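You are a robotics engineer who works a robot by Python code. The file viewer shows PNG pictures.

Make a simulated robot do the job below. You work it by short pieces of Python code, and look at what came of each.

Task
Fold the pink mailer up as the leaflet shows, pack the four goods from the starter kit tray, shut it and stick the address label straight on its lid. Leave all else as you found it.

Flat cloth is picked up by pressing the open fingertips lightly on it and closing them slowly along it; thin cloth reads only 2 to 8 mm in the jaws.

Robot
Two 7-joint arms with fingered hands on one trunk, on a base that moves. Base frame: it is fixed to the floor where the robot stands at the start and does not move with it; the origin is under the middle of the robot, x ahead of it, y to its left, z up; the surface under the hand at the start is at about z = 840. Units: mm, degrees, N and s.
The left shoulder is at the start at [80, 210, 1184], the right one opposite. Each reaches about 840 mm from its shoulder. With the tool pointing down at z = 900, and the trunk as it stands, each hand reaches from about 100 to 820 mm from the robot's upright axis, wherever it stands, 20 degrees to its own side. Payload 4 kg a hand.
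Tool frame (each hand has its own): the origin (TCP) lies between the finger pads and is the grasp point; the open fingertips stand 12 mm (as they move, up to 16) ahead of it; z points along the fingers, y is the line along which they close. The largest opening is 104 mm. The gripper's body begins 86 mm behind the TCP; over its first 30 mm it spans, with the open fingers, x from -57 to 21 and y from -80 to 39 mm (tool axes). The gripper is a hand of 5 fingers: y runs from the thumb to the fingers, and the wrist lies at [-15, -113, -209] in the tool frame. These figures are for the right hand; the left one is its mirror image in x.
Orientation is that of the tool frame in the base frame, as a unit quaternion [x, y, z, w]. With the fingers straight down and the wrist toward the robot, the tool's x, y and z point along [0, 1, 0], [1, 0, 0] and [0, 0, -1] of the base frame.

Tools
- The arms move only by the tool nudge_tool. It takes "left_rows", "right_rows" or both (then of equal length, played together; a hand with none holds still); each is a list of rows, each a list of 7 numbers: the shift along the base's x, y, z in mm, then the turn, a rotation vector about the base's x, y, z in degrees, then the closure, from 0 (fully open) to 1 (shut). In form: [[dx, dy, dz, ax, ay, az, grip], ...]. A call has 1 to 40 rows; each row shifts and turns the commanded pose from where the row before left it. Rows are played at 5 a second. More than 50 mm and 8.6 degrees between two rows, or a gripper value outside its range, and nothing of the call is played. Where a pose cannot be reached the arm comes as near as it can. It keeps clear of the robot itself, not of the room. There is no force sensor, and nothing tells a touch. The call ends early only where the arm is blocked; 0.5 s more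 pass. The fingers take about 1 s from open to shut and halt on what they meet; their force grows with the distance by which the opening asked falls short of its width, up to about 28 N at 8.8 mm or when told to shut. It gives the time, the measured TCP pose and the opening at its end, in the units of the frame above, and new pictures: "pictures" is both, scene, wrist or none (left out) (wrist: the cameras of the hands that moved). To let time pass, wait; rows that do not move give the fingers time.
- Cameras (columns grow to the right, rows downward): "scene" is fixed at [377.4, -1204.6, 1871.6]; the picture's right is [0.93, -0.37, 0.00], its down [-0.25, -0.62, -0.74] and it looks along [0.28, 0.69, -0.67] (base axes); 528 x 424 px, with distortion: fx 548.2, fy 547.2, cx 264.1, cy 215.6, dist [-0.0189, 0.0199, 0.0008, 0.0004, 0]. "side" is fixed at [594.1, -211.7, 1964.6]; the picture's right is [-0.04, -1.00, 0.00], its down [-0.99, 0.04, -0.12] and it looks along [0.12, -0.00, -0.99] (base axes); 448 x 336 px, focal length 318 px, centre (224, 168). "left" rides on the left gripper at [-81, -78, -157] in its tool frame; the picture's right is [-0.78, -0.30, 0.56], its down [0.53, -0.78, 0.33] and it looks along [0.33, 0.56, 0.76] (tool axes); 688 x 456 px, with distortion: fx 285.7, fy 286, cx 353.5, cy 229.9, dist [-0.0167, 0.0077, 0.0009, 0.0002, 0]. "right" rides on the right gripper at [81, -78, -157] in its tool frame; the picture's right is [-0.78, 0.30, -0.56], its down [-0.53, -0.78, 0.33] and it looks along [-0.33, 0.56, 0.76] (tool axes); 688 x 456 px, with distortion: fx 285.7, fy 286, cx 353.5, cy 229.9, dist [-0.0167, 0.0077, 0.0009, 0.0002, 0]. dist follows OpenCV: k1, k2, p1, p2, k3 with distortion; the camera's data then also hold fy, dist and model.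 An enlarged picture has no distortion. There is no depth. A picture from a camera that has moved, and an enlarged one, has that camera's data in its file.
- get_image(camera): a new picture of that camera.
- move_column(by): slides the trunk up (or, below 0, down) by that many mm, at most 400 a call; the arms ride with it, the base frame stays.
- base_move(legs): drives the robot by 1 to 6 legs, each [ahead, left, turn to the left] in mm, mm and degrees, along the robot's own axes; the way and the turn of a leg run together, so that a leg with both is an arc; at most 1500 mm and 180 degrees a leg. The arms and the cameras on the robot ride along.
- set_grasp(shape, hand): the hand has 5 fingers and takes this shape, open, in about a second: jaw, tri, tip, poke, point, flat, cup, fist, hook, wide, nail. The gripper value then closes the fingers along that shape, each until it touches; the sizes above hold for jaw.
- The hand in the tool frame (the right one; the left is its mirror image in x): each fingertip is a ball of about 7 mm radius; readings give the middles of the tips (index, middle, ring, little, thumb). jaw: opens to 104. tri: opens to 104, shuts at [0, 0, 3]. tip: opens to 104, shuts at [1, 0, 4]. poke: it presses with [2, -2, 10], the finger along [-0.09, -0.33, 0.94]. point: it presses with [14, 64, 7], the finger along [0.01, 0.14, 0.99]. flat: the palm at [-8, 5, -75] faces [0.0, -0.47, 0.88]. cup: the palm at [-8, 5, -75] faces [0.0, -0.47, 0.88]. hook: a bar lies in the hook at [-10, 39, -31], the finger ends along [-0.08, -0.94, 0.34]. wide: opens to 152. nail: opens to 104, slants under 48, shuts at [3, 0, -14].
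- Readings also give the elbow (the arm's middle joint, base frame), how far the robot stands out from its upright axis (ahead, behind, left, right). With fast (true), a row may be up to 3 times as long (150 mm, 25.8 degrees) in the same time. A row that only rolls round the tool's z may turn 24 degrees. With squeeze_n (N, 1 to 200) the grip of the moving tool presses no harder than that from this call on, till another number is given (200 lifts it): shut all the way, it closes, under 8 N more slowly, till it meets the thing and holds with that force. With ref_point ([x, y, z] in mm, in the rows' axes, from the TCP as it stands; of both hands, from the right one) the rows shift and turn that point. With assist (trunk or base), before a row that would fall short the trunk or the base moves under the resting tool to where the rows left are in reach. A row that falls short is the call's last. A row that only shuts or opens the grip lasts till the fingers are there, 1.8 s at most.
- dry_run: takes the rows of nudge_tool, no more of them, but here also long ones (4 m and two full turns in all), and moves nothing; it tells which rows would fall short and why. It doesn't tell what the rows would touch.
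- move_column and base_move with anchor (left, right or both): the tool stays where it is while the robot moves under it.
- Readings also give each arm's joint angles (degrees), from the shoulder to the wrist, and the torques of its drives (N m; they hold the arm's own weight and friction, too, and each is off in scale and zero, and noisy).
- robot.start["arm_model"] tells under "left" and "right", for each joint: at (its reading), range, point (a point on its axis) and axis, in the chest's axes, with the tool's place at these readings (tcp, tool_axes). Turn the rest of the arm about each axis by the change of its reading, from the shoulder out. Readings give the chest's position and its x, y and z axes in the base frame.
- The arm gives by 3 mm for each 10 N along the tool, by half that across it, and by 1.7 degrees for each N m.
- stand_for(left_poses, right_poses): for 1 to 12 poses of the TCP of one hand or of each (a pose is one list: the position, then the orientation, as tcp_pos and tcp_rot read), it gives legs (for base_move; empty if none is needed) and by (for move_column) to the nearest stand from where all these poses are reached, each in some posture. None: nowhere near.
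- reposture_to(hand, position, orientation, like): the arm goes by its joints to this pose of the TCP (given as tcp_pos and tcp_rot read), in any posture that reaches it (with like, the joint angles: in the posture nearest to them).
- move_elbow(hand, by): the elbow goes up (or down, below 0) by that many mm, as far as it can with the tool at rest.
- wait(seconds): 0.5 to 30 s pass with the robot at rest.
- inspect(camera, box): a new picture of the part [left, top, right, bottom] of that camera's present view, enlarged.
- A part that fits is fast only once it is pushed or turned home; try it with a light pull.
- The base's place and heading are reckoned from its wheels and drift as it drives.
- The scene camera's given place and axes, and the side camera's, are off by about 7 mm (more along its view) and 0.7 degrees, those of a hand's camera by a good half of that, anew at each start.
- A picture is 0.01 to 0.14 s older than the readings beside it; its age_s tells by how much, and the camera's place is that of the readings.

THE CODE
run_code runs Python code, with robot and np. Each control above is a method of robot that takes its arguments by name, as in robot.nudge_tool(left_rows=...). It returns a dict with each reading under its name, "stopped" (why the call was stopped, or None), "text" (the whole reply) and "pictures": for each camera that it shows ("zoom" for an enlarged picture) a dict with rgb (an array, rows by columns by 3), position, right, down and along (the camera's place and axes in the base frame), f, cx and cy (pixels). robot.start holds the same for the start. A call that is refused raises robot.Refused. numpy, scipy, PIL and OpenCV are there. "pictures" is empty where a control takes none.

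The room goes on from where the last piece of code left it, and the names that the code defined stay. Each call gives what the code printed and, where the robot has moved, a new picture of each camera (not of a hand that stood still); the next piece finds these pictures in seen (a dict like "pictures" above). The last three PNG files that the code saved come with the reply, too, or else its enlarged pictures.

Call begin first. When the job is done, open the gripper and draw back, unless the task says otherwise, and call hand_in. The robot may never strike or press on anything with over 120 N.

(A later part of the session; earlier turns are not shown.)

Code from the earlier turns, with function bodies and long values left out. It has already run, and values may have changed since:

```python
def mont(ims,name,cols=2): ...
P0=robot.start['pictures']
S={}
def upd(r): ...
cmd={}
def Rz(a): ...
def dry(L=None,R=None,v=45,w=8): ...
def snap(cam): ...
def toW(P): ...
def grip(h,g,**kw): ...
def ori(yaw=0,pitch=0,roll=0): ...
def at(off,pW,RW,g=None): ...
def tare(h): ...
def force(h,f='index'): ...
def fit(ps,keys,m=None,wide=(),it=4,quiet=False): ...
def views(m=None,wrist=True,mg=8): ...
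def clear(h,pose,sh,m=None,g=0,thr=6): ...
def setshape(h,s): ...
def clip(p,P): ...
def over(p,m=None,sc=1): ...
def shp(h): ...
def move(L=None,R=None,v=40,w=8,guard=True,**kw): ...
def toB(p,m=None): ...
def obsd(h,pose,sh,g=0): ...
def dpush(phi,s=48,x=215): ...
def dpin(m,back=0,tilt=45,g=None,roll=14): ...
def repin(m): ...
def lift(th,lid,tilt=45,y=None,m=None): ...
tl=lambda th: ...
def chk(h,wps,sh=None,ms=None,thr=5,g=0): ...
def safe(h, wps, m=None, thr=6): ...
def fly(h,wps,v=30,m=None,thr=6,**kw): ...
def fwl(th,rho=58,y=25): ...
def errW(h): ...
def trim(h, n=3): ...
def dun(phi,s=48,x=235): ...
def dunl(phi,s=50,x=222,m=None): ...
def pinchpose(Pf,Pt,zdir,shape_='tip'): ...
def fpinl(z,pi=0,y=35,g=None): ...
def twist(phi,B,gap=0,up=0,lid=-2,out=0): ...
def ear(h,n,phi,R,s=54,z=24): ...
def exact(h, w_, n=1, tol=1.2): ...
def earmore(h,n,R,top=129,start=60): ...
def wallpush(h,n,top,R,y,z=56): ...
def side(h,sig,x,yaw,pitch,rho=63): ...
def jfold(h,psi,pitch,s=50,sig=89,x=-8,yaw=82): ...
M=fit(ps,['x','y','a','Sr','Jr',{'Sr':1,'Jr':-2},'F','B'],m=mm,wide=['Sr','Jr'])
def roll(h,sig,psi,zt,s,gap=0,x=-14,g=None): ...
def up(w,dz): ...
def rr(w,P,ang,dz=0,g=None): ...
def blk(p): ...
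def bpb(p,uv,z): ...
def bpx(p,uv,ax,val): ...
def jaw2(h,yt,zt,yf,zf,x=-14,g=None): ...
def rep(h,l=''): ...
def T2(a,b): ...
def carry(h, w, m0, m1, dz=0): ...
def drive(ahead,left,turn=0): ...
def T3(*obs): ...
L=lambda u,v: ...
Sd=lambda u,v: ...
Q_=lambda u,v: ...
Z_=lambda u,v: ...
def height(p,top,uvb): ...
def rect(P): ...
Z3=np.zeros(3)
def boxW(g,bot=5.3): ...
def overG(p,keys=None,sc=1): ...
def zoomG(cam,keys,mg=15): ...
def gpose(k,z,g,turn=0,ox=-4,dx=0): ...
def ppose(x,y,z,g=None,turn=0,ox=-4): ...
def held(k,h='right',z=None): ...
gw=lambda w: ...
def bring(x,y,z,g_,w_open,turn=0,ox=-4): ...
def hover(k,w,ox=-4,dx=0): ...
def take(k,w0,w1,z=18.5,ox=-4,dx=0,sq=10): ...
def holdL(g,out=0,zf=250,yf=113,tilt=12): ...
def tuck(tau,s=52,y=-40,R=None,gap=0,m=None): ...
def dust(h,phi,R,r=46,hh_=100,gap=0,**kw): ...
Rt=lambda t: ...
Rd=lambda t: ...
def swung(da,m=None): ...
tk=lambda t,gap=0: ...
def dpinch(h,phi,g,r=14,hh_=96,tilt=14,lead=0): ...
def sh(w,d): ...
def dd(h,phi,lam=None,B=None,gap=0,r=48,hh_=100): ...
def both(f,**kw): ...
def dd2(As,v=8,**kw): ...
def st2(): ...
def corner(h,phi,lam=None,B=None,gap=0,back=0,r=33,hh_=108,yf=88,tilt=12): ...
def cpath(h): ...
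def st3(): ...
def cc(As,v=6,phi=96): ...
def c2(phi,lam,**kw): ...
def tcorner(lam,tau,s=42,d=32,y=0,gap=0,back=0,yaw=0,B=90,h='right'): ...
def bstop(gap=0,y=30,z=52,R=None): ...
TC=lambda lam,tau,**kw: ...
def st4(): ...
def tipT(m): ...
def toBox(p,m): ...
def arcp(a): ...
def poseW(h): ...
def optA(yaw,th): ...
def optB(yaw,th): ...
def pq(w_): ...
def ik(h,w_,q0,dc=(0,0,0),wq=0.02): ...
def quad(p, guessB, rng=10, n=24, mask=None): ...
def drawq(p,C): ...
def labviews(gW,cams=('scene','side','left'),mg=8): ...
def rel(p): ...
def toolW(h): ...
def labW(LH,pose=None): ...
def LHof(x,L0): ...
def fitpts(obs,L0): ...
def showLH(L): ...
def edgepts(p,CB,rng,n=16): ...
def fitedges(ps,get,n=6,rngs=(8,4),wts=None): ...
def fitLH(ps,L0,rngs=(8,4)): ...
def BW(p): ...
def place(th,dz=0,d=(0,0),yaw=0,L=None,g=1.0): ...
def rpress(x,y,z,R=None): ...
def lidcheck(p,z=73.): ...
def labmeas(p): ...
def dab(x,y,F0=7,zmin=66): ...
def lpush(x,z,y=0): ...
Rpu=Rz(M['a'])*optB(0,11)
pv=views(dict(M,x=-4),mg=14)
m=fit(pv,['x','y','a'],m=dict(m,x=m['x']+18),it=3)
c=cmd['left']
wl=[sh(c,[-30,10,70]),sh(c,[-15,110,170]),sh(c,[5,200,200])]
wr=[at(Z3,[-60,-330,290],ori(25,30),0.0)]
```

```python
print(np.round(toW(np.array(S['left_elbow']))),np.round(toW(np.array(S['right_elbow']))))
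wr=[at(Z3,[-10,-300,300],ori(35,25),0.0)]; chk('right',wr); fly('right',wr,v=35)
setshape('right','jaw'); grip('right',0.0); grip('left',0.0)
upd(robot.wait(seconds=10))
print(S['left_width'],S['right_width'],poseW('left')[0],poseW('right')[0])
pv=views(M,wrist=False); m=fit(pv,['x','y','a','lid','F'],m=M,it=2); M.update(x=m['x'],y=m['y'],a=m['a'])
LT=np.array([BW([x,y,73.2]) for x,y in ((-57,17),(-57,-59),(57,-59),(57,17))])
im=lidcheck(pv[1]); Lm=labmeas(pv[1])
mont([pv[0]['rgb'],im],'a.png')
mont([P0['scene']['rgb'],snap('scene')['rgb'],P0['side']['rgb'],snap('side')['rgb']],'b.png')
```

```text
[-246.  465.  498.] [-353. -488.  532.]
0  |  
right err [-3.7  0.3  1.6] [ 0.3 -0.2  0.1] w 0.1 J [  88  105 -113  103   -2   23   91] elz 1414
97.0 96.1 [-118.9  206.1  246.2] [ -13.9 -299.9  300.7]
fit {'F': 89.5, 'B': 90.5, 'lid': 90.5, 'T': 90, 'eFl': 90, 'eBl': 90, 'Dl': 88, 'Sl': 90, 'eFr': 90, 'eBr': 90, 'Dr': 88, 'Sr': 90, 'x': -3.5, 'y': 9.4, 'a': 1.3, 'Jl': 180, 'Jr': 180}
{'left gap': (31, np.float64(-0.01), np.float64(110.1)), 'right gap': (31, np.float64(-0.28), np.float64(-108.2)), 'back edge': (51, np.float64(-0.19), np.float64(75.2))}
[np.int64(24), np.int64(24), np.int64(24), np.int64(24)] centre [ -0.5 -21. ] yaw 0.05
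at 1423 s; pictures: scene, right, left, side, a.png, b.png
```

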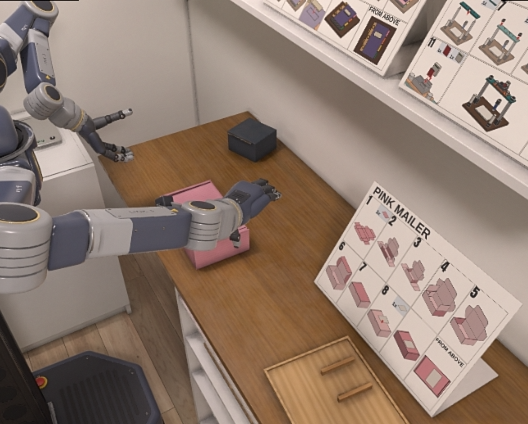

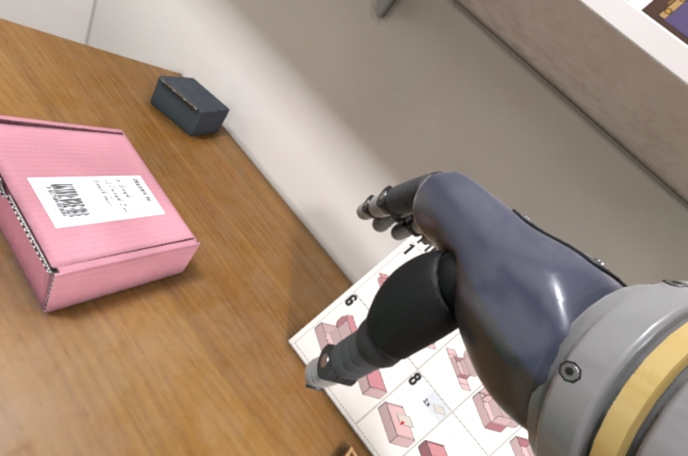

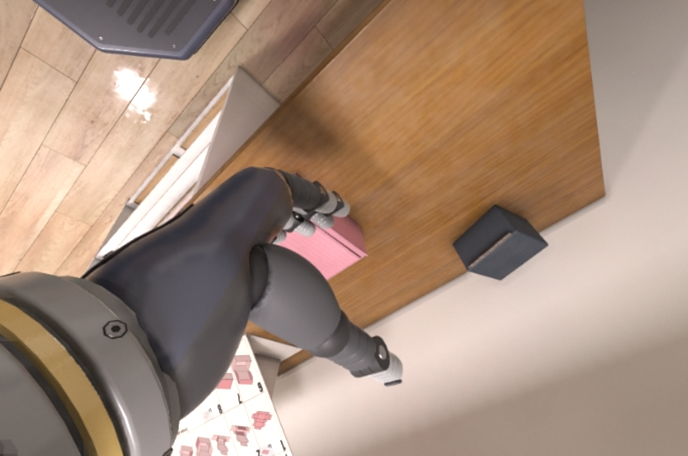

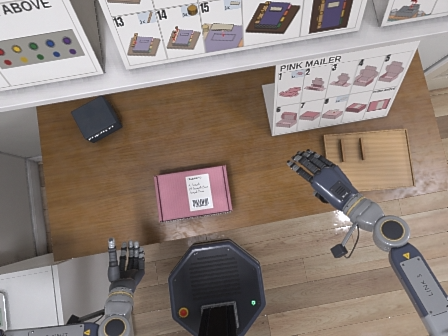

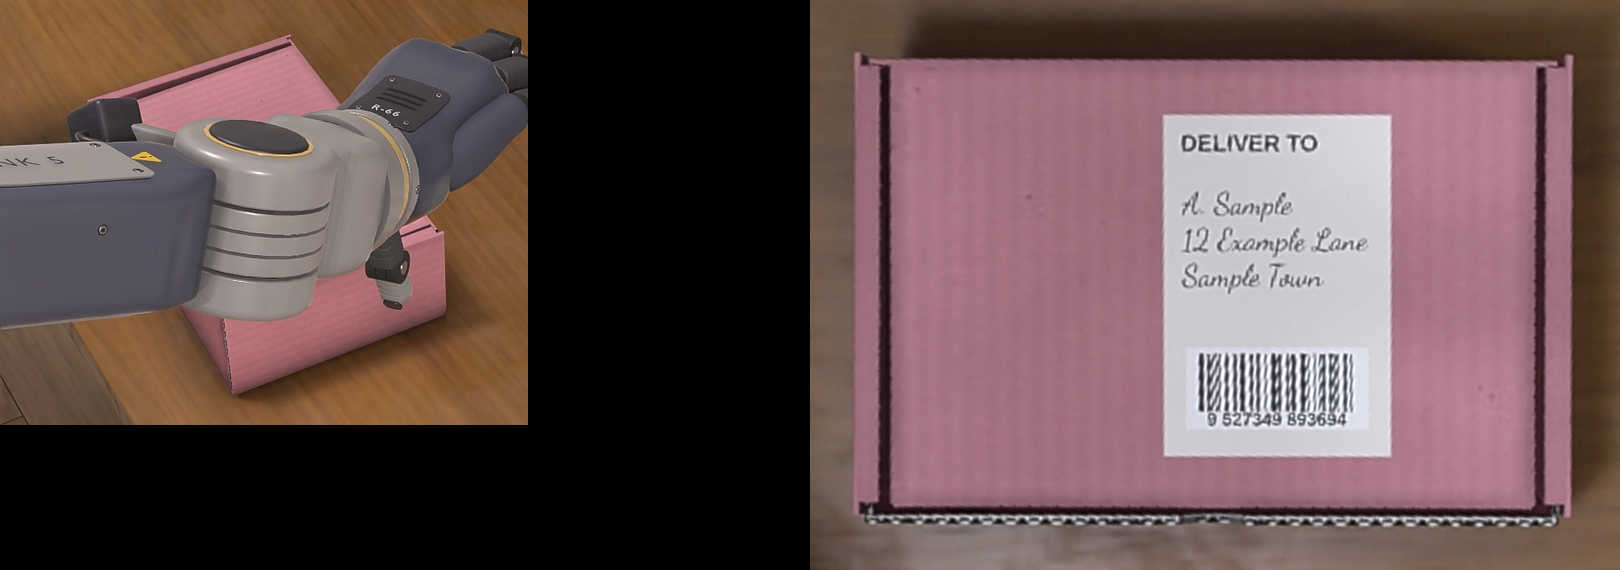

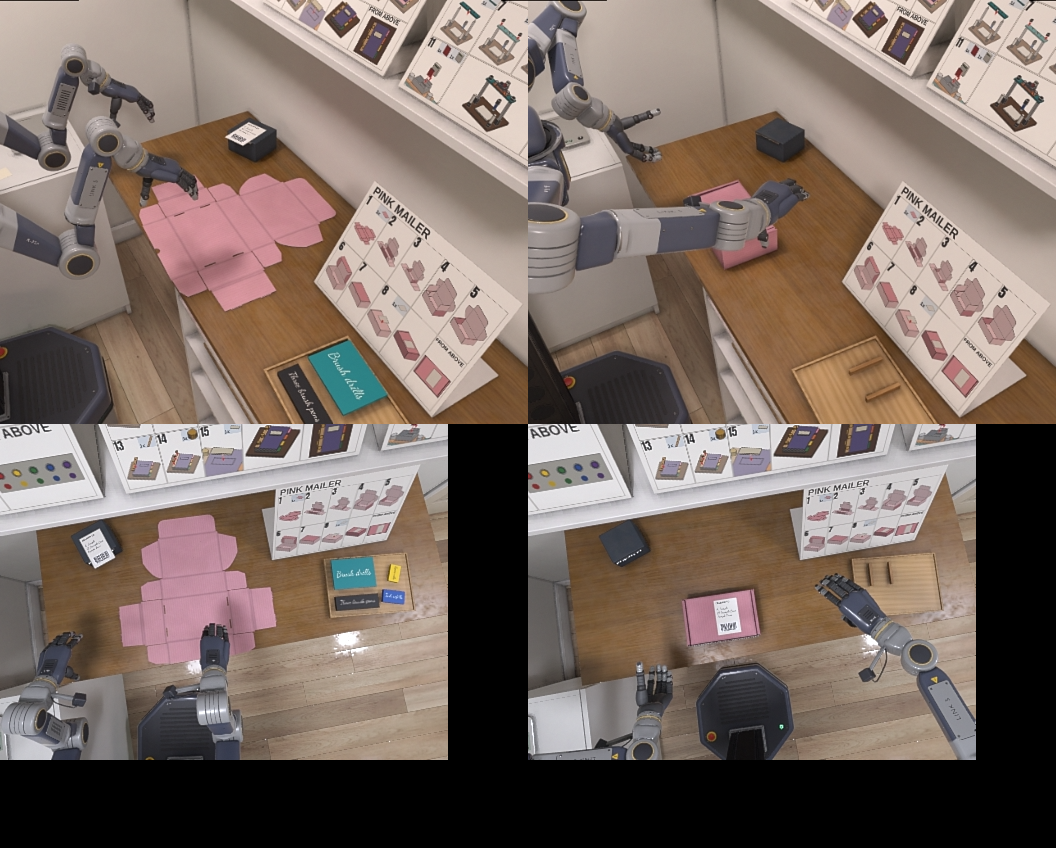

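Request:
hand_in()

```text
Handed in.
```

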